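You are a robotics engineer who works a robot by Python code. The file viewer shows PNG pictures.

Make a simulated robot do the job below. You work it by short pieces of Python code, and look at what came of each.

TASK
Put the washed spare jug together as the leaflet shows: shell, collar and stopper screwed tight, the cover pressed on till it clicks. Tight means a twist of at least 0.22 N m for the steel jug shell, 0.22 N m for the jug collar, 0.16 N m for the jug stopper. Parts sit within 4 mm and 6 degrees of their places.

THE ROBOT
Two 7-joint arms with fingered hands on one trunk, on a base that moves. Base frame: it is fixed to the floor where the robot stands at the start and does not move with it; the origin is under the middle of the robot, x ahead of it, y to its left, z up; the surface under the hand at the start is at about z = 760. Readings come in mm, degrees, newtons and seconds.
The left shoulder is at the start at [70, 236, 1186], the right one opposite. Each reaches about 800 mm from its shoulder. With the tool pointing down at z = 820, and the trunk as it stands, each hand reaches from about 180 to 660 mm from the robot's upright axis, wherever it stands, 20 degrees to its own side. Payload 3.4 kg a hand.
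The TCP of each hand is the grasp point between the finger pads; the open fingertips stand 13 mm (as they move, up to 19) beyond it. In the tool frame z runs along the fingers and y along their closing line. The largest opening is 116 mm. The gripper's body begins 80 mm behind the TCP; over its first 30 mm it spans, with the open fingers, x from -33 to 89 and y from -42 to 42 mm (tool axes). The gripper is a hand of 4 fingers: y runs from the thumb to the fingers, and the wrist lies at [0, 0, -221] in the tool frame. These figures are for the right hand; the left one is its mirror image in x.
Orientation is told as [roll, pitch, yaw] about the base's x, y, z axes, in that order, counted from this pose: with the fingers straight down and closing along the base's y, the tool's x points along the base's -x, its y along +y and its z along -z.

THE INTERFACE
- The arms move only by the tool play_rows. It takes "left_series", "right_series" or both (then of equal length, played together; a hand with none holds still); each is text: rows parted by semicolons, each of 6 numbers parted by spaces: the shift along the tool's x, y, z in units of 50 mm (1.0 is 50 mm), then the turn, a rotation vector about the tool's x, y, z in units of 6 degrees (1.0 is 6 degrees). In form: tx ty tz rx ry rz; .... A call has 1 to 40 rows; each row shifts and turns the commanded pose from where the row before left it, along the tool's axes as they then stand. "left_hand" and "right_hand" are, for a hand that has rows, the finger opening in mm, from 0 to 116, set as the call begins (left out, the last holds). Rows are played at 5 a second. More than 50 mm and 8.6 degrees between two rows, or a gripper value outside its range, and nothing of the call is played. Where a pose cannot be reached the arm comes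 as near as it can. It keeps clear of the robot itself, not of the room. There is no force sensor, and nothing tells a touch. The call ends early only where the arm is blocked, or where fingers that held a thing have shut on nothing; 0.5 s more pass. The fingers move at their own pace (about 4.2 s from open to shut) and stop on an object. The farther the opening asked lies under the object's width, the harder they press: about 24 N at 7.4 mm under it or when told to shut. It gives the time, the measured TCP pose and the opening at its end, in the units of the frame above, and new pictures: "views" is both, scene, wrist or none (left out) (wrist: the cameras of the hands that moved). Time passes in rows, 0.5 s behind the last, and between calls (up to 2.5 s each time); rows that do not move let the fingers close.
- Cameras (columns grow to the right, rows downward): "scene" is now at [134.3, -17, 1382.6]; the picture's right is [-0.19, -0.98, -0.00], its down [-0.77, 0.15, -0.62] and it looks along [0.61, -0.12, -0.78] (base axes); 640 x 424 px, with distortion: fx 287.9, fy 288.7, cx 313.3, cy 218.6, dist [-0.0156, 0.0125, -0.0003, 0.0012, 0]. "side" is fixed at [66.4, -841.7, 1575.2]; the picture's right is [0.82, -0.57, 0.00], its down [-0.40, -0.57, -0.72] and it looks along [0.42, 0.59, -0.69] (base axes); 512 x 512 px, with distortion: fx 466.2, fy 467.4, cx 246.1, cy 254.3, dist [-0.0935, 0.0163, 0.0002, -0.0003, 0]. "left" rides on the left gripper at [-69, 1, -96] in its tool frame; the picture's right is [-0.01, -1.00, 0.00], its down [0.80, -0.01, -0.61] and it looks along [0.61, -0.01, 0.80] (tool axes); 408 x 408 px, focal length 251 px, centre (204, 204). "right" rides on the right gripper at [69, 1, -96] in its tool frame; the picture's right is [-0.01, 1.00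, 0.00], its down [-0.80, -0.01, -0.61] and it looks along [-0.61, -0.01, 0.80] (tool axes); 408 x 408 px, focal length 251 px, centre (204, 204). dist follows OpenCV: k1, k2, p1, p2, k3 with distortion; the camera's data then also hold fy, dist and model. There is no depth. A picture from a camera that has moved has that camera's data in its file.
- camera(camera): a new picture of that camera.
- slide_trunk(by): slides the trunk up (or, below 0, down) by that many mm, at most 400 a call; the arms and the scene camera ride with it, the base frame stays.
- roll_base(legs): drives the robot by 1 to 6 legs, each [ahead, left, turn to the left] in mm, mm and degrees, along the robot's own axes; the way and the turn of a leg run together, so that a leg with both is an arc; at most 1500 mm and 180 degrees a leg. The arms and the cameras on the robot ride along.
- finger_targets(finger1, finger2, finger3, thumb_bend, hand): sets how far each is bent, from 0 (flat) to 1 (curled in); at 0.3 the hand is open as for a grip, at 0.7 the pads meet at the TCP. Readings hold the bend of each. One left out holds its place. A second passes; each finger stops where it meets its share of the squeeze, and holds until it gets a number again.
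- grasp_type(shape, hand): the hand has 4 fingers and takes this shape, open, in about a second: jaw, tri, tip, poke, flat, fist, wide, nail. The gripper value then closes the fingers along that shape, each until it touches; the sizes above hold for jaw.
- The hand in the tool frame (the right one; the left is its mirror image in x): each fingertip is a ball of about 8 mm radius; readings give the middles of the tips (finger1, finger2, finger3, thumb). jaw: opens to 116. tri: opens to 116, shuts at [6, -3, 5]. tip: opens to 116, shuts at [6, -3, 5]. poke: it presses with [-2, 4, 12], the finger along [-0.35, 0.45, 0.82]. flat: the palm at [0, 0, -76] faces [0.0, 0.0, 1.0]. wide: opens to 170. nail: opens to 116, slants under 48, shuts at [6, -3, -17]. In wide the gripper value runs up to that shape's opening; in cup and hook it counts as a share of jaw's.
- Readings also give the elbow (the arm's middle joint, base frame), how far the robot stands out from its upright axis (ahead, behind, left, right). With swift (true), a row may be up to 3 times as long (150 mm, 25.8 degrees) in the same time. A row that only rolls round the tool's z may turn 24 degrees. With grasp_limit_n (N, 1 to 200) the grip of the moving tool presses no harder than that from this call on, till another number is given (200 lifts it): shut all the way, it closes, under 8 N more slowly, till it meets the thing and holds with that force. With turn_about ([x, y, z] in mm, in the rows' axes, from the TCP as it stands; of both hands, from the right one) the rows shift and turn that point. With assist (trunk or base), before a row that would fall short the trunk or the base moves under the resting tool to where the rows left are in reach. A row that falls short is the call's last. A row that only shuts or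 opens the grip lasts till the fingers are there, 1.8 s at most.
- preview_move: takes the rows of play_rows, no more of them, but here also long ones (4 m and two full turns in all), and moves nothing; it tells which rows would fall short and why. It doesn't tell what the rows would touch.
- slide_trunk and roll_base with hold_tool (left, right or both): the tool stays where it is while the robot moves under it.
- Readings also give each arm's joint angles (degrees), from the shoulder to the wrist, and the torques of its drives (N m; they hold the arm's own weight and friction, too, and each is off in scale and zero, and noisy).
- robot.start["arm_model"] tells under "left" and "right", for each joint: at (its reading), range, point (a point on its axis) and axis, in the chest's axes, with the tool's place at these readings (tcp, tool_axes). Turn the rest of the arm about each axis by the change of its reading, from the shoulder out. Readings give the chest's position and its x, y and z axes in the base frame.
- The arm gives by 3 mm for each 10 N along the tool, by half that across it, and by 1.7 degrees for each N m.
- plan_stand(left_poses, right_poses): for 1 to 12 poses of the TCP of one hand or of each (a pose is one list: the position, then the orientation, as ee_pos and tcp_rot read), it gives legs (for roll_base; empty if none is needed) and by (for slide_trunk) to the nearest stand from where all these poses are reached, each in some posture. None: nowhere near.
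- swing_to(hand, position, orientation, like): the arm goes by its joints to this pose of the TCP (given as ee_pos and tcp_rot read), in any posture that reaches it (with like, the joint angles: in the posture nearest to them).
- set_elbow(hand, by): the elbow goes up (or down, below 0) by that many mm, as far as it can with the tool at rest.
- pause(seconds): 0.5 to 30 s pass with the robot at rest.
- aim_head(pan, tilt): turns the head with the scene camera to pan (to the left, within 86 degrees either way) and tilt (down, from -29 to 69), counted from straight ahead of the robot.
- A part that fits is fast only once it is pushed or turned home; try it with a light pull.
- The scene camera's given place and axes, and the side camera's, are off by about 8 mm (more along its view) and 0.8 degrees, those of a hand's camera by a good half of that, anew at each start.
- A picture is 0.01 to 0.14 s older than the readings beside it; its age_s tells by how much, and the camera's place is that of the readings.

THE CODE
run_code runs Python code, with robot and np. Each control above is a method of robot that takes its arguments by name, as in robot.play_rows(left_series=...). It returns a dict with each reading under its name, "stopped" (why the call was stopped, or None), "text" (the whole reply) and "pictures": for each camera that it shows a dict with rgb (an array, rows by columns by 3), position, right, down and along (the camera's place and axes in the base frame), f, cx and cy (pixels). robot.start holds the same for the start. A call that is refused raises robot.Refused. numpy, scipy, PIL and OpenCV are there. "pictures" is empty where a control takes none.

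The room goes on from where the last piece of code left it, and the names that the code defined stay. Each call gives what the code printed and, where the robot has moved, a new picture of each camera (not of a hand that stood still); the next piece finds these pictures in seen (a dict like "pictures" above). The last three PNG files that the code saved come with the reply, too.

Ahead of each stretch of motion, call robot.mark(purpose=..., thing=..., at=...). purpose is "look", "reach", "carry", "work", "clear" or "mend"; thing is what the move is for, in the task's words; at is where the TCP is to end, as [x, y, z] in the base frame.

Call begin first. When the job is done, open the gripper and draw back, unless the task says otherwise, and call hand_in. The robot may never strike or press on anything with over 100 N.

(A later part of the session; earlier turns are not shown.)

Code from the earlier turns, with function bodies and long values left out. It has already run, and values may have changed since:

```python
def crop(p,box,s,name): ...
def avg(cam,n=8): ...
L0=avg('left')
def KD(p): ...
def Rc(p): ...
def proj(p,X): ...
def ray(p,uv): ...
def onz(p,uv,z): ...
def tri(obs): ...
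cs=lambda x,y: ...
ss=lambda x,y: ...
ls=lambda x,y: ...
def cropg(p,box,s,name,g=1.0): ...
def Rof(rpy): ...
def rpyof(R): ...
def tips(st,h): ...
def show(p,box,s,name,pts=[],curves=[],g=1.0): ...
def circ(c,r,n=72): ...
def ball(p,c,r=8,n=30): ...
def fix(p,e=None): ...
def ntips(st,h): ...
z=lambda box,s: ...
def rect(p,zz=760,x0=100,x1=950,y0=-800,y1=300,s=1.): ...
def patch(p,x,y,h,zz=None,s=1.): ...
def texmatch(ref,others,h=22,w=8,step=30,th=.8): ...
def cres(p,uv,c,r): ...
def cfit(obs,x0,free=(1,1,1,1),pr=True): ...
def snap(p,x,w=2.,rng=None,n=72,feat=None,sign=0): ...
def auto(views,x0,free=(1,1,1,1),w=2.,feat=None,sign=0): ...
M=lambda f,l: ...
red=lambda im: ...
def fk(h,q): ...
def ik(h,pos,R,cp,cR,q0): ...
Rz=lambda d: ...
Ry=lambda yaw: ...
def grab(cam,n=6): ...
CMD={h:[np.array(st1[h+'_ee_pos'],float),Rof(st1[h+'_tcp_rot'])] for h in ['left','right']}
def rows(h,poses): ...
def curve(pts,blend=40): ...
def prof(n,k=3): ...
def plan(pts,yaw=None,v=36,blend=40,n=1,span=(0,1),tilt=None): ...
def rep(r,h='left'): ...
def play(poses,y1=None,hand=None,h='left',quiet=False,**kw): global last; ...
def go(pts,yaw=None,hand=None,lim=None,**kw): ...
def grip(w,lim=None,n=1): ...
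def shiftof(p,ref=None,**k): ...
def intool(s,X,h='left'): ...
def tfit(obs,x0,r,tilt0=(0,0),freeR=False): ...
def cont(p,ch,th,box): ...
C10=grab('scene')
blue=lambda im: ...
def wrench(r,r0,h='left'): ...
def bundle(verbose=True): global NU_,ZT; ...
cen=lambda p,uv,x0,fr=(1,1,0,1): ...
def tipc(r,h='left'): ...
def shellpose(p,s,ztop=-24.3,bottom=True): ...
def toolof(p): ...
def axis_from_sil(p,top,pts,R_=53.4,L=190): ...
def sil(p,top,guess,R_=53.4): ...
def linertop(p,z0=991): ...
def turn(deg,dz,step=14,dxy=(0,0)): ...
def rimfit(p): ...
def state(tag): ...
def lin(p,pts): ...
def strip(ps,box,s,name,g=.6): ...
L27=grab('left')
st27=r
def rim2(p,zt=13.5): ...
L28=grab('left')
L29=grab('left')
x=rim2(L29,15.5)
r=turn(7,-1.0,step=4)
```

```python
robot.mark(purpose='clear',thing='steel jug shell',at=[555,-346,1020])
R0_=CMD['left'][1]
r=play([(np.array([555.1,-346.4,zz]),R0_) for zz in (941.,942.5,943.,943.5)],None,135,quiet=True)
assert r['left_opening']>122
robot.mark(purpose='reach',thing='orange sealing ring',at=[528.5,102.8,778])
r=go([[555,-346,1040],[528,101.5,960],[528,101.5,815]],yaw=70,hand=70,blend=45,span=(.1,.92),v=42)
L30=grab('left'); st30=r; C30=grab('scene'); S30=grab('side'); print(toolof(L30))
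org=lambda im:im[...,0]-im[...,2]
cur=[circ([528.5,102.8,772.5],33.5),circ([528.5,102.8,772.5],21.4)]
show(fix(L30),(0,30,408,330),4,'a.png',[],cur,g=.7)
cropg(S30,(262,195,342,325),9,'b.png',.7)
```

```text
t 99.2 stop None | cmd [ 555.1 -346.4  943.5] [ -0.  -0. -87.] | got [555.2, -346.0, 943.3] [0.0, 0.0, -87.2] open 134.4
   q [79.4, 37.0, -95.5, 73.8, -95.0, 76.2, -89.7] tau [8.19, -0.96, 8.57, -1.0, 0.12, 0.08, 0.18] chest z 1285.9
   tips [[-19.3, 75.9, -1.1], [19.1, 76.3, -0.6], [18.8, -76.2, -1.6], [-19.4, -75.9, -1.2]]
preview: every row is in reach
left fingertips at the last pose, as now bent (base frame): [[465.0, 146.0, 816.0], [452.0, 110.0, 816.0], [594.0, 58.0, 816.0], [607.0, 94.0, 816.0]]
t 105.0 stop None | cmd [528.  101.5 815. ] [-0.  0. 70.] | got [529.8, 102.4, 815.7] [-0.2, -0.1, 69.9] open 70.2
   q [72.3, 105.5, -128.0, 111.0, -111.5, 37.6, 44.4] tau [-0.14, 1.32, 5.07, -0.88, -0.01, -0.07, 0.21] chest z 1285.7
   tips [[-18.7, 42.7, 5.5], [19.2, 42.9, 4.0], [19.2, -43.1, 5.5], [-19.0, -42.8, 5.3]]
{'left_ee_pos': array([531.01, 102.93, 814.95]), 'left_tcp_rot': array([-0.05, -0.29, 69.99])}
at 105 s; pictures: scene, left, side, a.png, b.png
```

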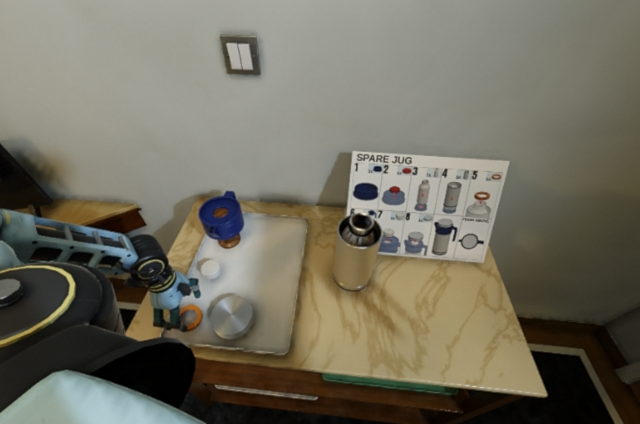

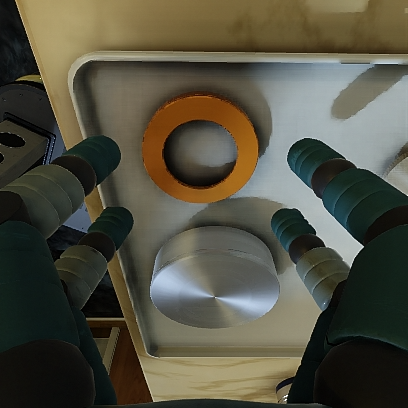

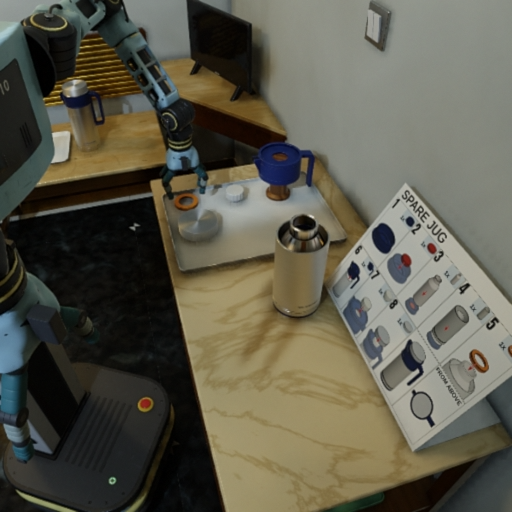

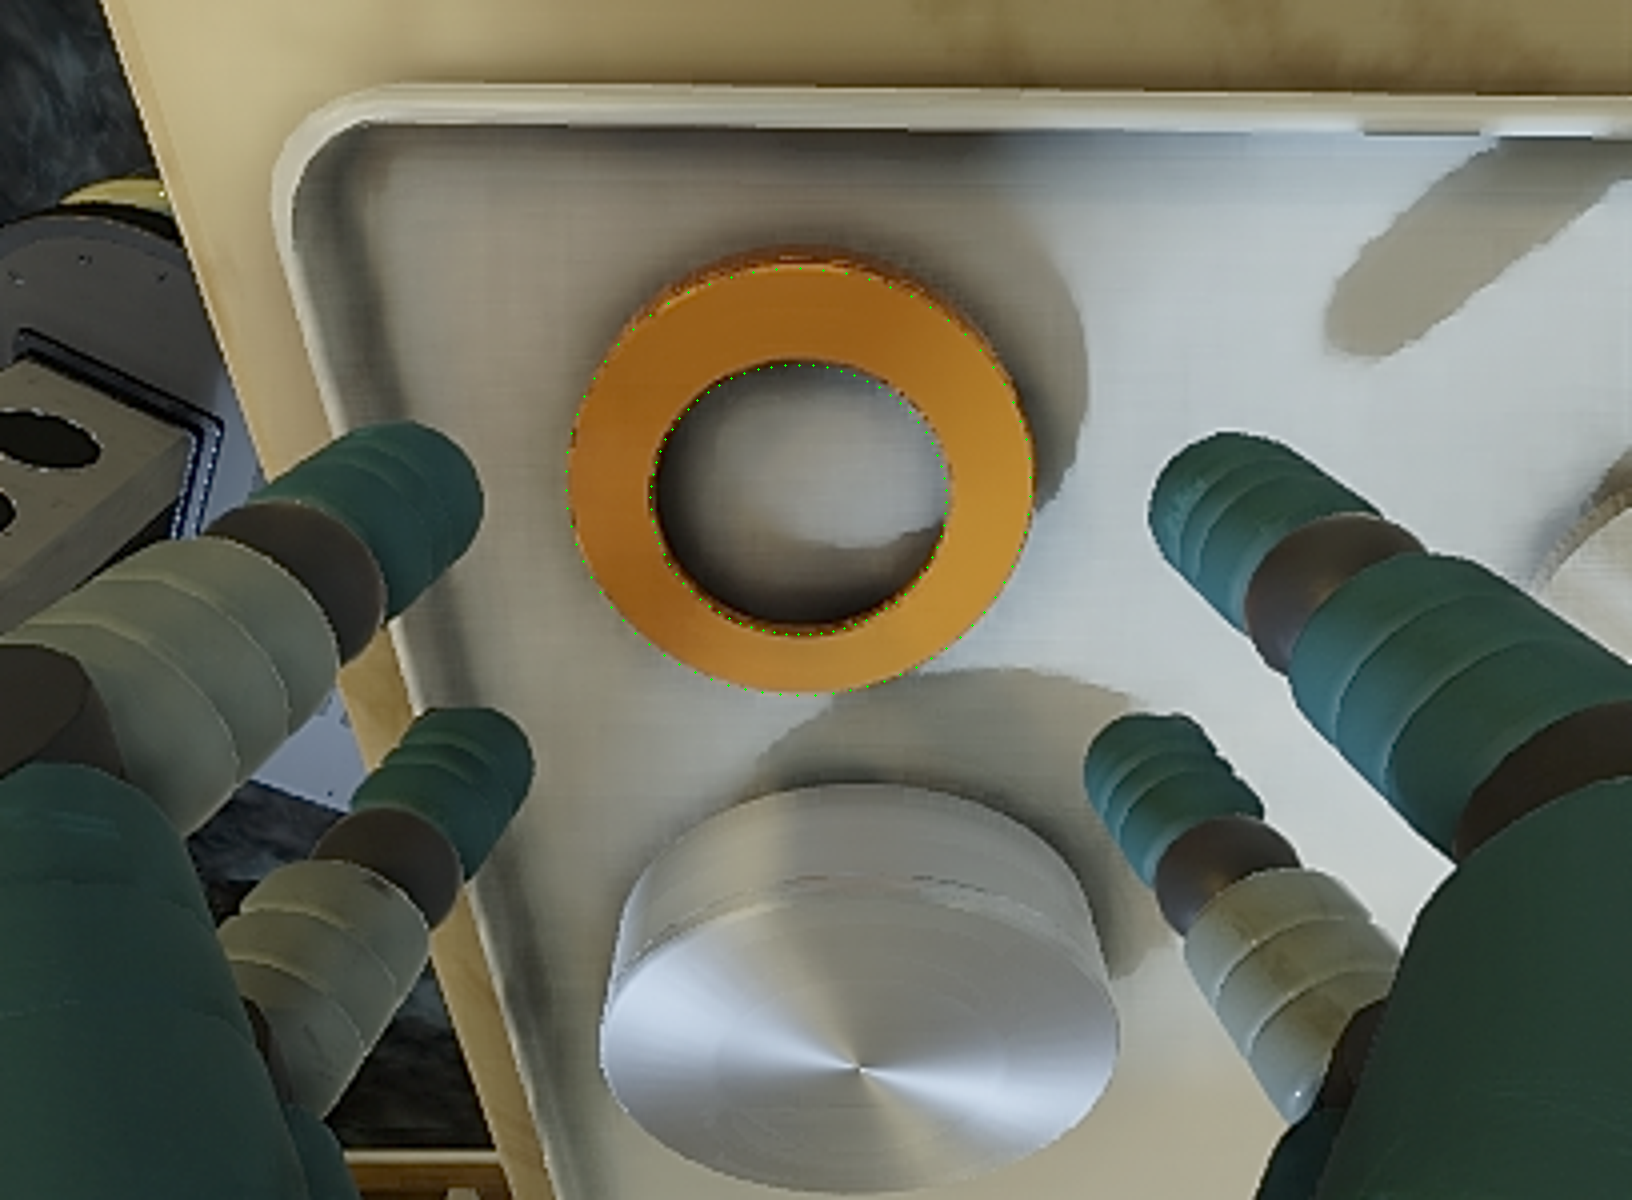

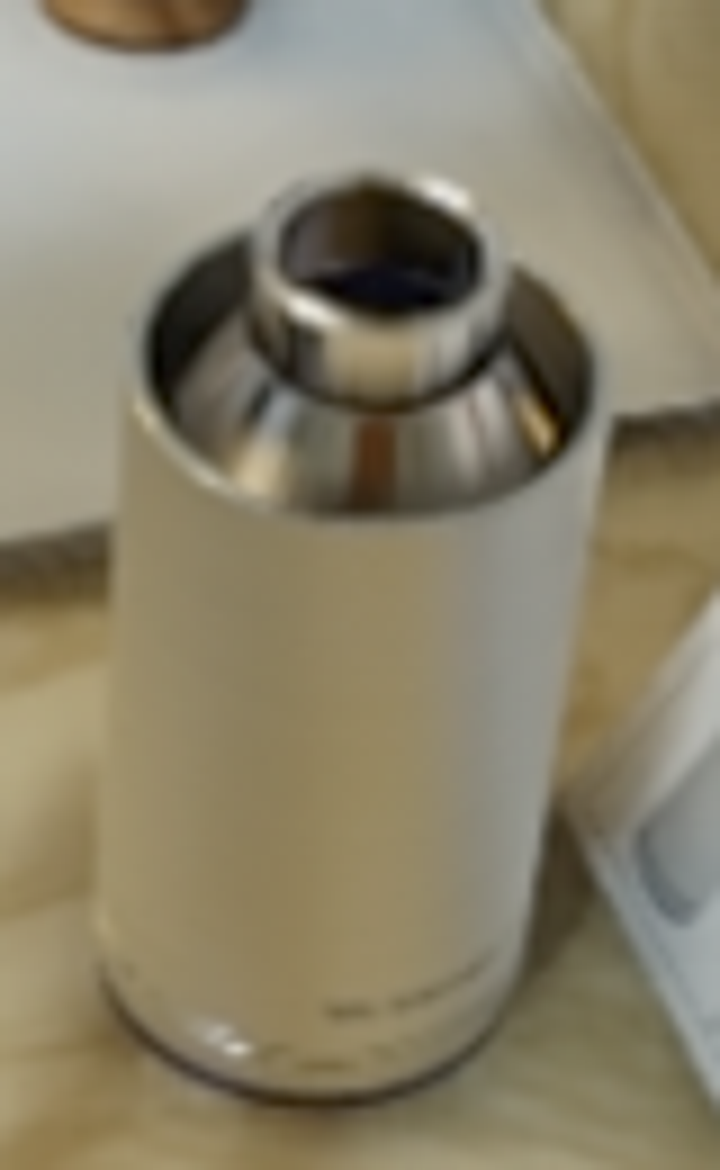

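```python
rg=auto([(L30,None),(L0,None),(C10,None),(S30,None)],[528.5,102.8,772.5,21.6],feat=org,sign=1,w=3)
x=auto([(L30,None)],rg,(1,1,0,1),feat=org,sign=1,w=3); auto([(L30,[(160,340)])],[*x[:3],33.5],(0,0,0,1),feat=org,sign=-1,w=3)
auto([(L30,[(40,100)])],[*x[:2],765,33.6],(0,0,1,0),feat=org,sign=-1,w=2)
d=x[:2]-toolof(L30)['left_ee_pos'][:2]+0.6*np.array([.34,.94]); print(d)
assert np.linalg.norm(d)<5
tgt=CMD['left'][0][:2]+d
r=go([[*tgt,798],[*tgt,777.7]],v=14,blend=6); print(wrench(r,st30))
r=grip(0,8)
L31=grab('left'); st31=r; print(toolof(L31),tipc(r))
cropg(L31,(0,30,408,330),4,'a.png',.7)
```

```text
[529.01 103.26 771.99  21.43] rms 0.44 n 284
[529.08 103.38 771.99  21.43] rms 0.39 n 67
[529.08 103.38 771.99  33.93] rms 0.28 n 37
[529.08 103.38 768.88  33.6 ] rms 0.18 n 5
[-1.73  1.02]
preview: every row is in reach
left fingertips at the last pose, as now bent (base frame): [[494.0, 135.0, 772.0], [481.0, 100.0, 773.0], [562.0, 70.0, 772.0], [575.0, 106.0, 772.0]]
t 106.3 stop None | cmd [526.27 102.52 777.7 ] [-0.  0. 70.] | got [528.2, 102.6, 776.9] [-0.1, -0.1, 69.9] open 70.2
   q [62.3, 95.3, -126.7, 104.1, -112.8, 28.0, 51.6] tau [0.18, 2.94, 4.02, -1.02, 0.03, 0.06, 0.24] chest z 1286.9
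   tips [[-18.7, 42.7, 5.5], [19.2, 42.9, 4.0], [19.2, -43.1, 5.5], [-19.0, -42.8, 5.3]]
[ 0.47 -1.16 -3.86]
t 107.7 stop None | cmd [526.27 102.52 777.7 ] [-0.  0. 70.] | got [528.2, 102.5, 777.4] [-0.2, -0.1, 70.0] open 52.0
   q [62.3, 95.4, -126.6, 104.1, -112.9, 28.1, 51.6] tau [0.03, 2.35, 4.15, -0.72, 0.07, 0.06, 0.19] chest z 1286.9
   tips [[-19.3, 34.4, 5.2], [19.3, 34.1, 5.4], [19.2, -33.1, 4.8], [-19.1, -33.9, 5.0]]
{'left_ee_pos': array([529.17, 102.27, 775.93]), 'left_tcp_rot': array([-0.13, -0.31, 70.09])} [-0.49  0.37 38.84]
at 108 s; pictures: scene, left, side, a.png
```

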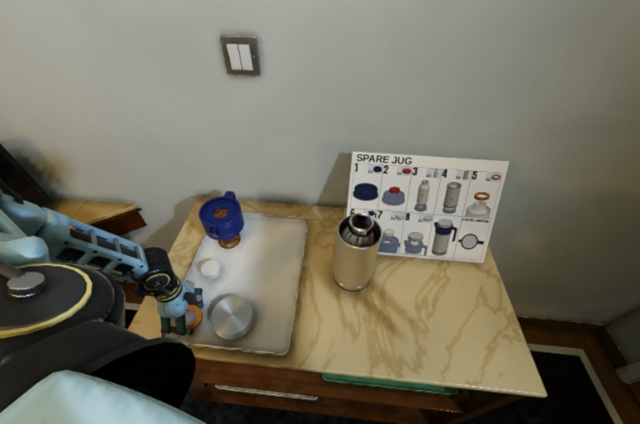

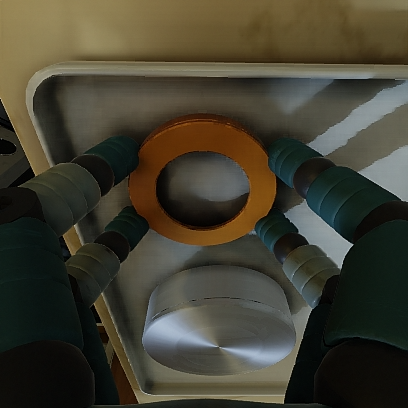

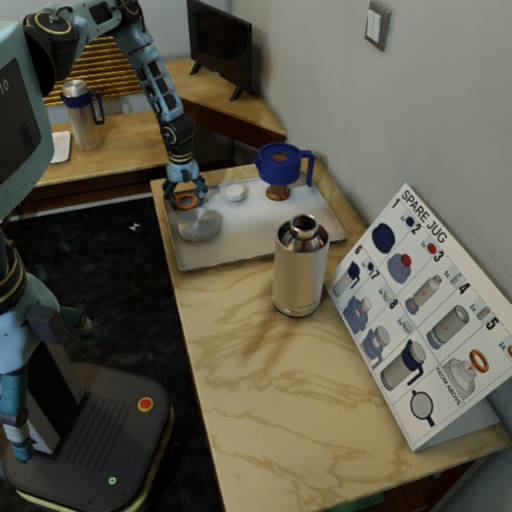

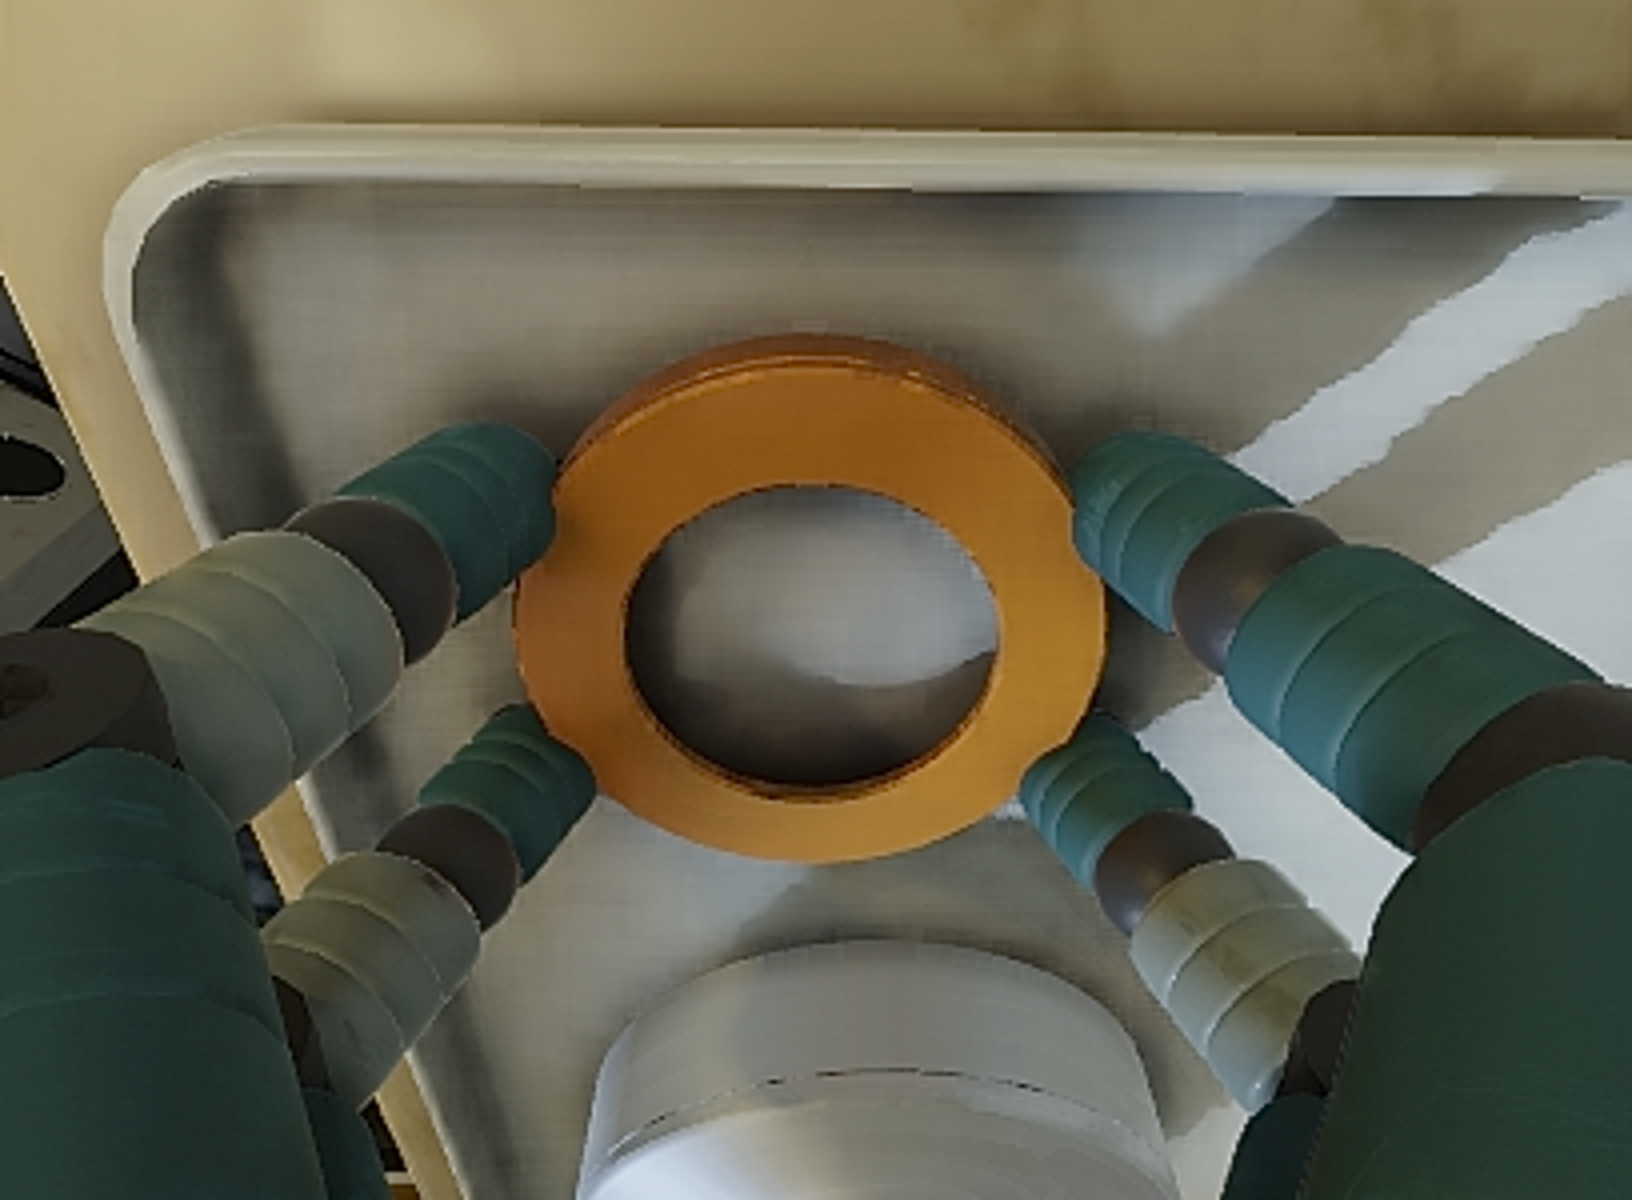

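```python
s=toolof(L31); xr=auto([(L31,None)],[529,103,772,21.45],(1,1,1,0),feat=org,sign=1,w=3); print(intool(s,xr[:3]))
robot.mark(purpose='carry',thing='orange sealing ring',at=[555,-346.6,998])
p0=CMD['left'][0].copy(); R0_=CMD['left'][1]
pre=[(p0+[0,0,dz],R0_) for dz in (4,12)]
CMD['left'][0]=pre[-1][0]; poses,y1=plan([[*p0[:2],900],[548,-230,1040],[555,-346.6,1040],[555,-346.6,1016]],110,v=38,blend=50,span=(.1,.9)); CMD['left'][0]=p0
r=play(pre+poses,y1)
L32=grab('left'); st32=r; s=toolof(L32); print(s)
xr=auto([(L32,None)],[*(s['left_ee_pos']-[0,0,4]),21.45],(1,1,1,0),feat=org,sign=1,w=3); print(intool(s,xr[:3]))
show(fix(L32),(80,60,330,280),6,'a.png',[],[circ([555,-346.6,991],22.95),circ([555,-346.6,990],27.9)],g=.6)
```

```text
[528.75 102.52 771.97  21.45] rms 0.32 n 64
[-0.07  0.48  3.96]
preview: every row is in reach
left fingertips at the last pose, as now bent (base frame): [[517.0, -340.0, 1011.0], [530.0, -375.0, 1011.0], [593.0, -353.0, 1011.0], [581.0, -317.0, 1011.0]]
t 112.3 stop None | cmd [ 555.  -346.6 1016. ] [  0.   0. 110.] | got [554.9, -345.8, 1015.8] [-0.1, -0.1, 109.9] open 51.5
   q [81.1, 39.2, -85.1, 78.0, -96.7, 87.8, 108.5] tau [7.46, -0.53, 9.25, -1.03, 0.05, 0.02, 0.17] chest z 1285.5
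   tips [[-19.3, 34.4, 5.2], [19.3, 34.1, 5.4], [19.2, -33.1, 4.8], [-19.1, -33.9, 5.0]]
{'left_ee_pos': array([ 554.8 , -346.28, 1015.4 ]), 'left_tcp_rot': array([ -0.03,  -0.09, 110.02])}
[ 554.64 -346.92 1009.89   21.45] rms 0.42 n 70
[0.56 0.37 5.5 ]
at 112 s; pictures: scene, left, side, a.png
```

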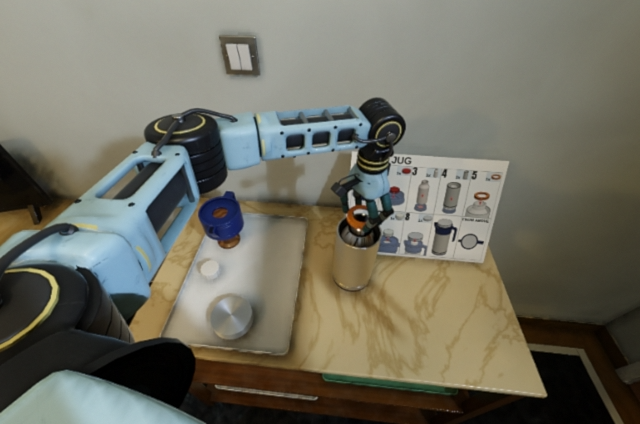

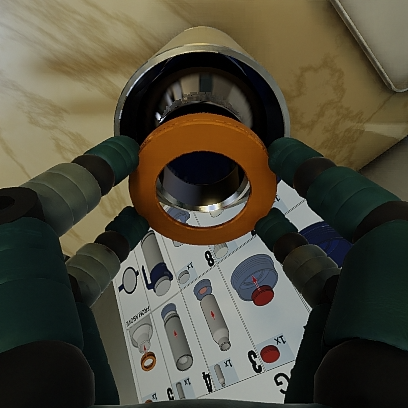

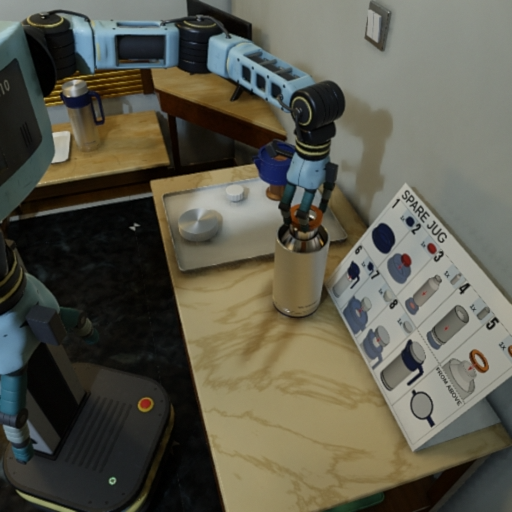

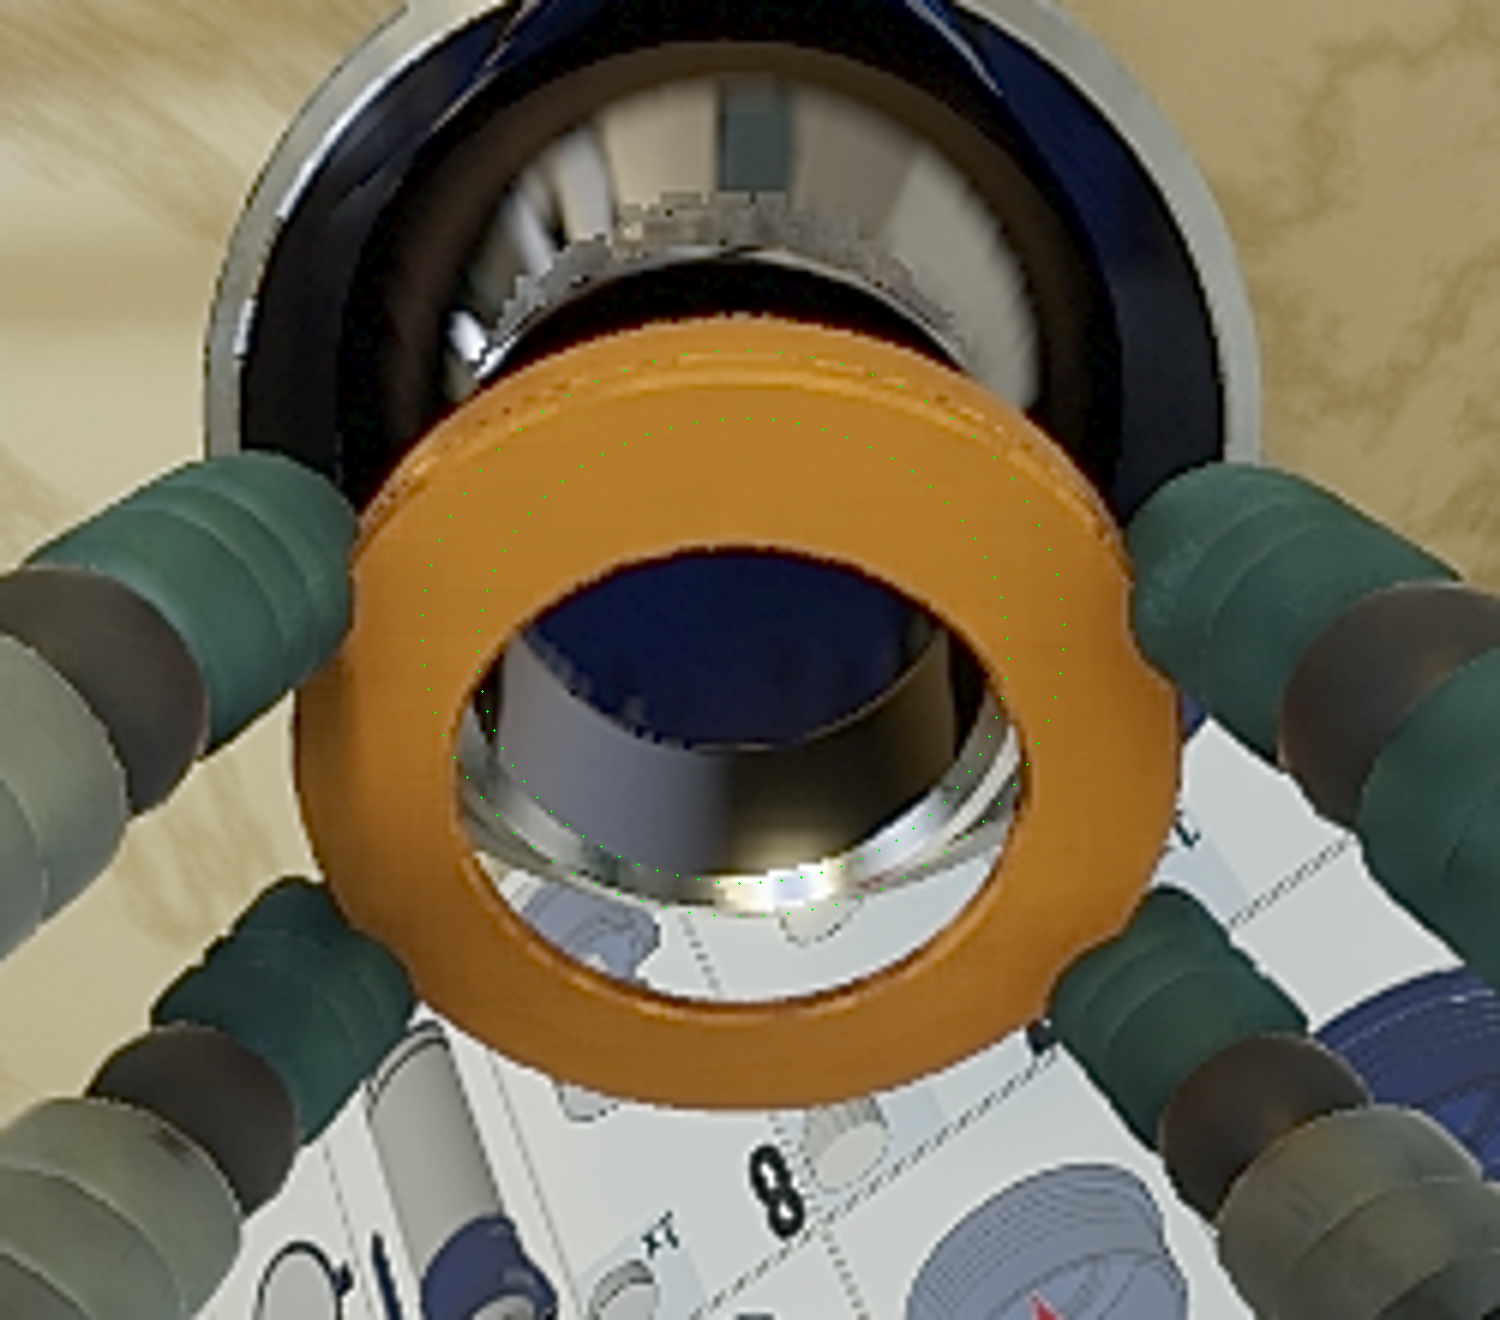

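```python
r=go([[555.1,-346.5,996.5]],v=7); print(wrench(r,st32))
L33=grab('left'); s=toolof(L33); print(s)
xr=auto([(L33,None)],[*(s['left_ee_pos']-[0,0,4]),21.45],(1,1,1,0),feat=org,sign=1,w=3); print(intool(s,xr[:3]))
cropg(L33,(80,60,330,280),6,'a.png',.6)
```

```text
preview: every row is in reach
left fingertips at the last pose, as now bent (base frame): [[517.0, -340.0, 992.0], [530.0, -376.0, 992.0], [593.0, -353.0, 992.0], [581.0, -317.0, 992.0]]
t 113.7 stop None | cmd [ 555.1 -346.5  996.5] [  0.   0. 110.] | got [554.7, -347.9, 996.0] [0.0, 0.0, 110.0] open 51.5
   q [79.3, 38.6, -85.7, 77.2, -97.8, 85.6, 108.4] tau [6.92, -1.04, 7.62, -0.97, 0.13, 0.12, 0.17] chest z 1286.6
   tips [[-19.3, 34.4, 5.2], [19.3, 34.1, 5.4], [19.2, -33.1, 4.8], [-19.1, -33.9, 5.0]]
[ 0.47 -0.36  2.  ]
{'left_ee_pos': array([ 555.18, -347.88,  995.31]), 'left_tcp_rot': array([ -0.09,   0.01, 110.06])}
[ 554.96 -348.69  989.7    21.45] rms 0.59 n 70
[0.68 0.5  5.61]
at 114 s; pictures: scene, left, side, a.png
```

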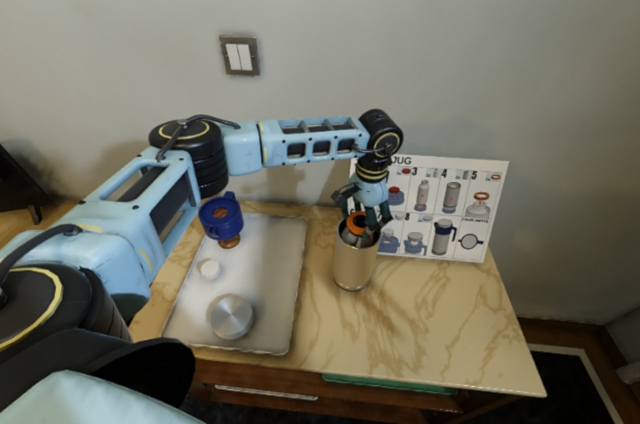

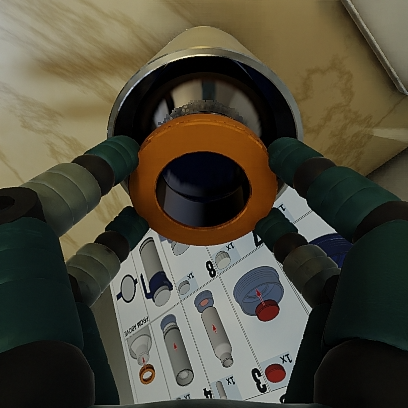

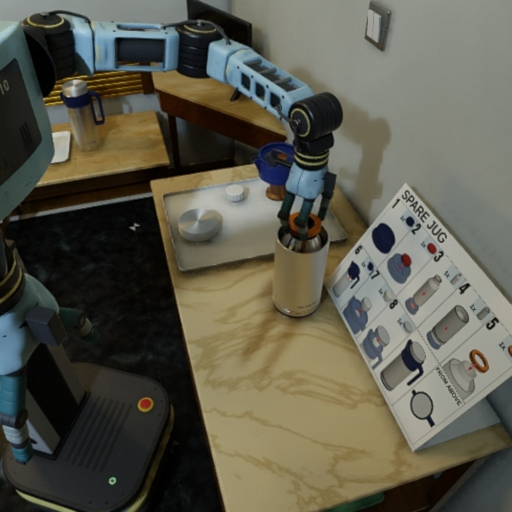

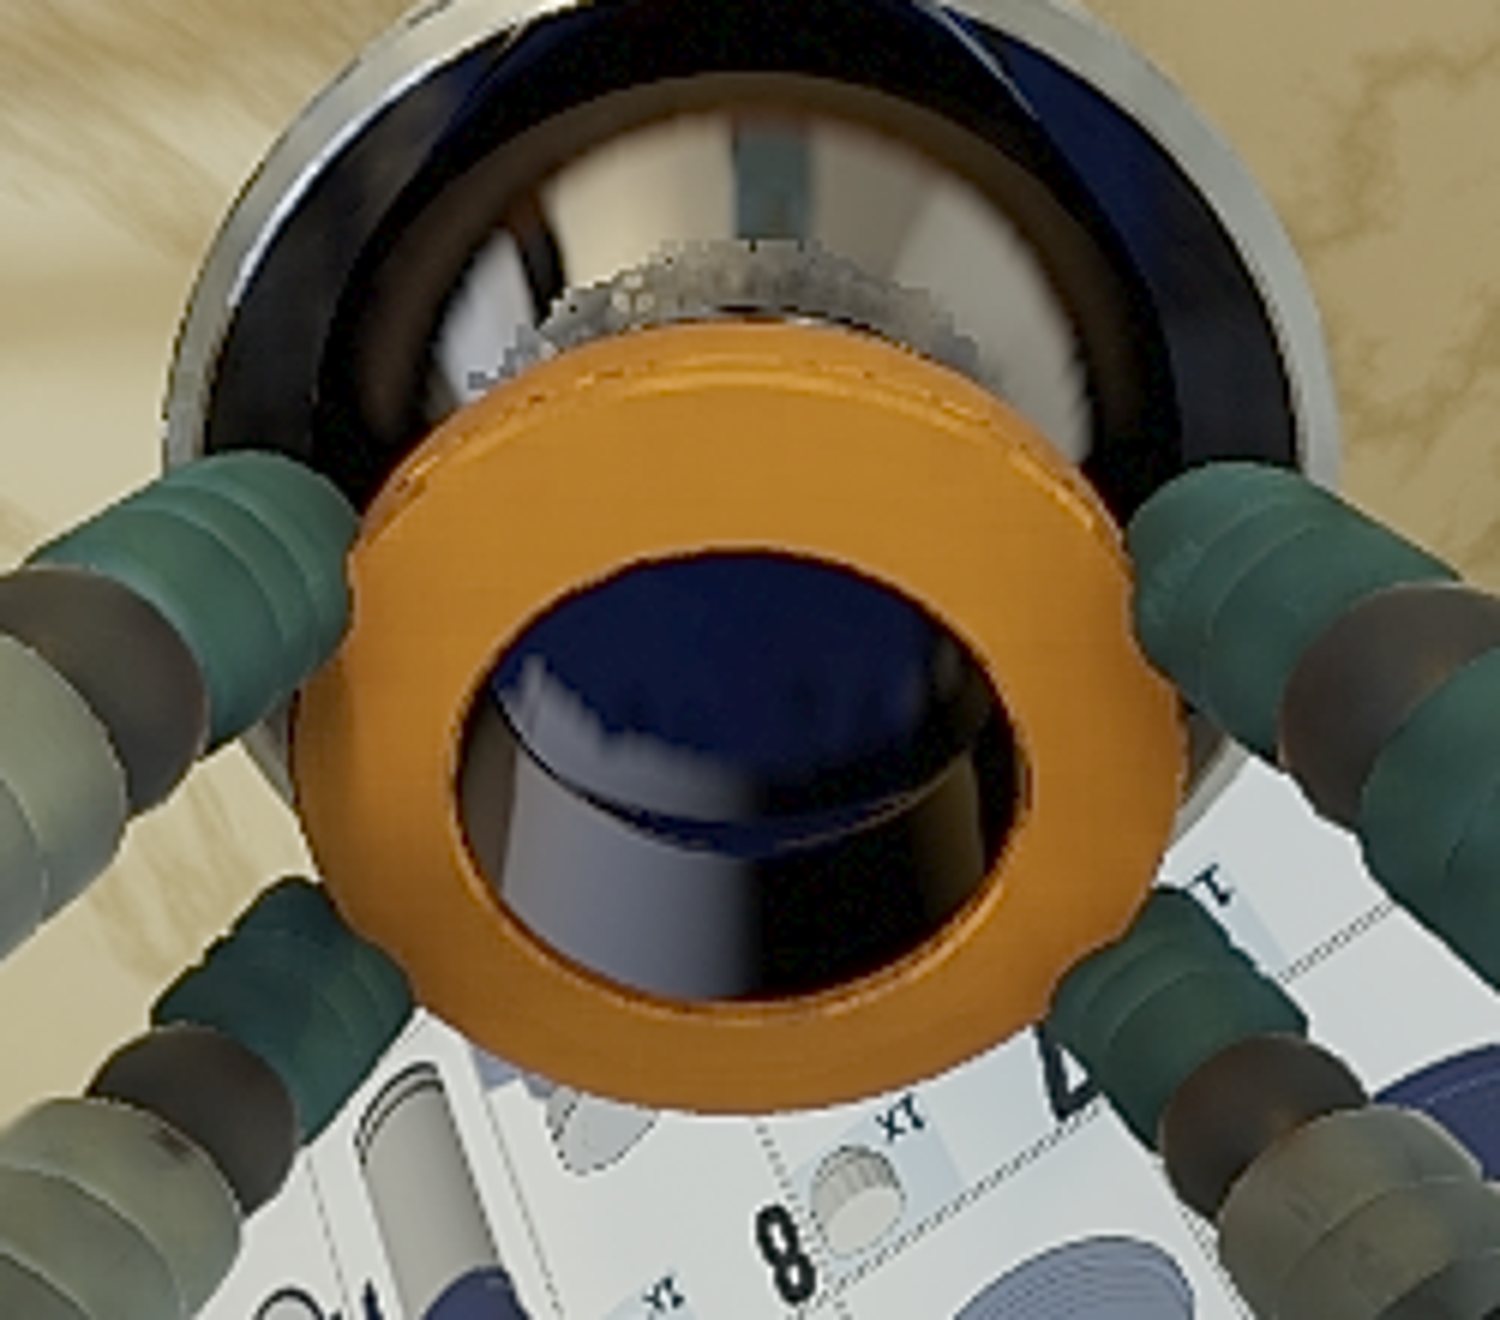

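```python
robot.mark(purpose='clear',thing='orange sealing ring',at=[555,-346.5,1030])
r=grip(70,200)
L34=grab('left'); s=toolof(L34)
xr=auto([(L34,None)],[*(s['left_ee_pos']-[0,0,4]),21.45],(1,1,1,0),feat=org,sign=1,w=3); print(intool(s,xr[:3]))
cropg(L34,(80,20,330,280),5,'a.png',.6)
robot.mark(purpose='reach',thing='jug collar',at=[767,-12,884])
r=go([[555.1,-346.5,1035],[766,-13,1000],[766,-13,930]],yaw=157,hand=150,blend=35,span=(.08,.9),v=42)
L35=grab('left'); st35=r; C35=grab('scene'); S35=grab('side'); print(toolof(L35))
show(fix(L35),(0,0,408,340),3.5,'b.png',[],[circ([767,-12,898],58.4)],g=.55)
cropg(S35,(245,130,345,260),9,'c.png',.7)
```

```text
t 115.5 stop None | cmd [ 555.1 -346.5  996.5] [  0.   0. 110.] | got [554.4, -347.1, 995.1] [-0.1, 0.0, 110.0] open 70.9
   q [79.2, 38.9, -85.7, 77.5, -97.8, 85.5, 108.5] tau [7.84, -0.2, 8.69, -0.68, 0.15, 0.12, 0.19] chest z 1286.6
   tips [[-19.1, 43.0, 4.7], [19.1, 43.0, 5.2], [19.5, -43.0, 4.8], [-18.6, -44.1, 5.0]]
[ 554.31 -347.62  990.49   21.45] rms 0.89 n 72
[1.24 1.14 4.18]
preview: every row is in reach
left fingertips at the last pose, as now bent (base frame): [[733.0, -45.0, 924.0], [768.0, -60.0, 924.0], [801.0, 19.0, 924.0], [767.0, 35.0, 924.0]]
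t 119.4 stop None | cmd [766. -13. 930.] [  0.   0. 157.] | got [767.2, -13.5, 929.8] [0.0, -0.2, 156.8] open 148.7
   q [66.0, 74.2, -84.6, 59.7, -86.5, 71.4, 101.2] tau [4.88, 2.45, 7.32, -1.81, 0.09, 0.14, 0.19] chest z 1286.2
   tips [[-18.8, 83.2, -6.3], [17.7, 82.2, -5.7], [18.5, -83.2, -5.7], [-17.1, -81.6, -5.9]]
{'left_ee_pos': array([767.89, -14.24, 929.99]), 'left_tcp_rot': array([  0.05,  -0.26, 156.82])}
at 119 s; pictures: scene, left, side, a.png, b.png, c.png
```

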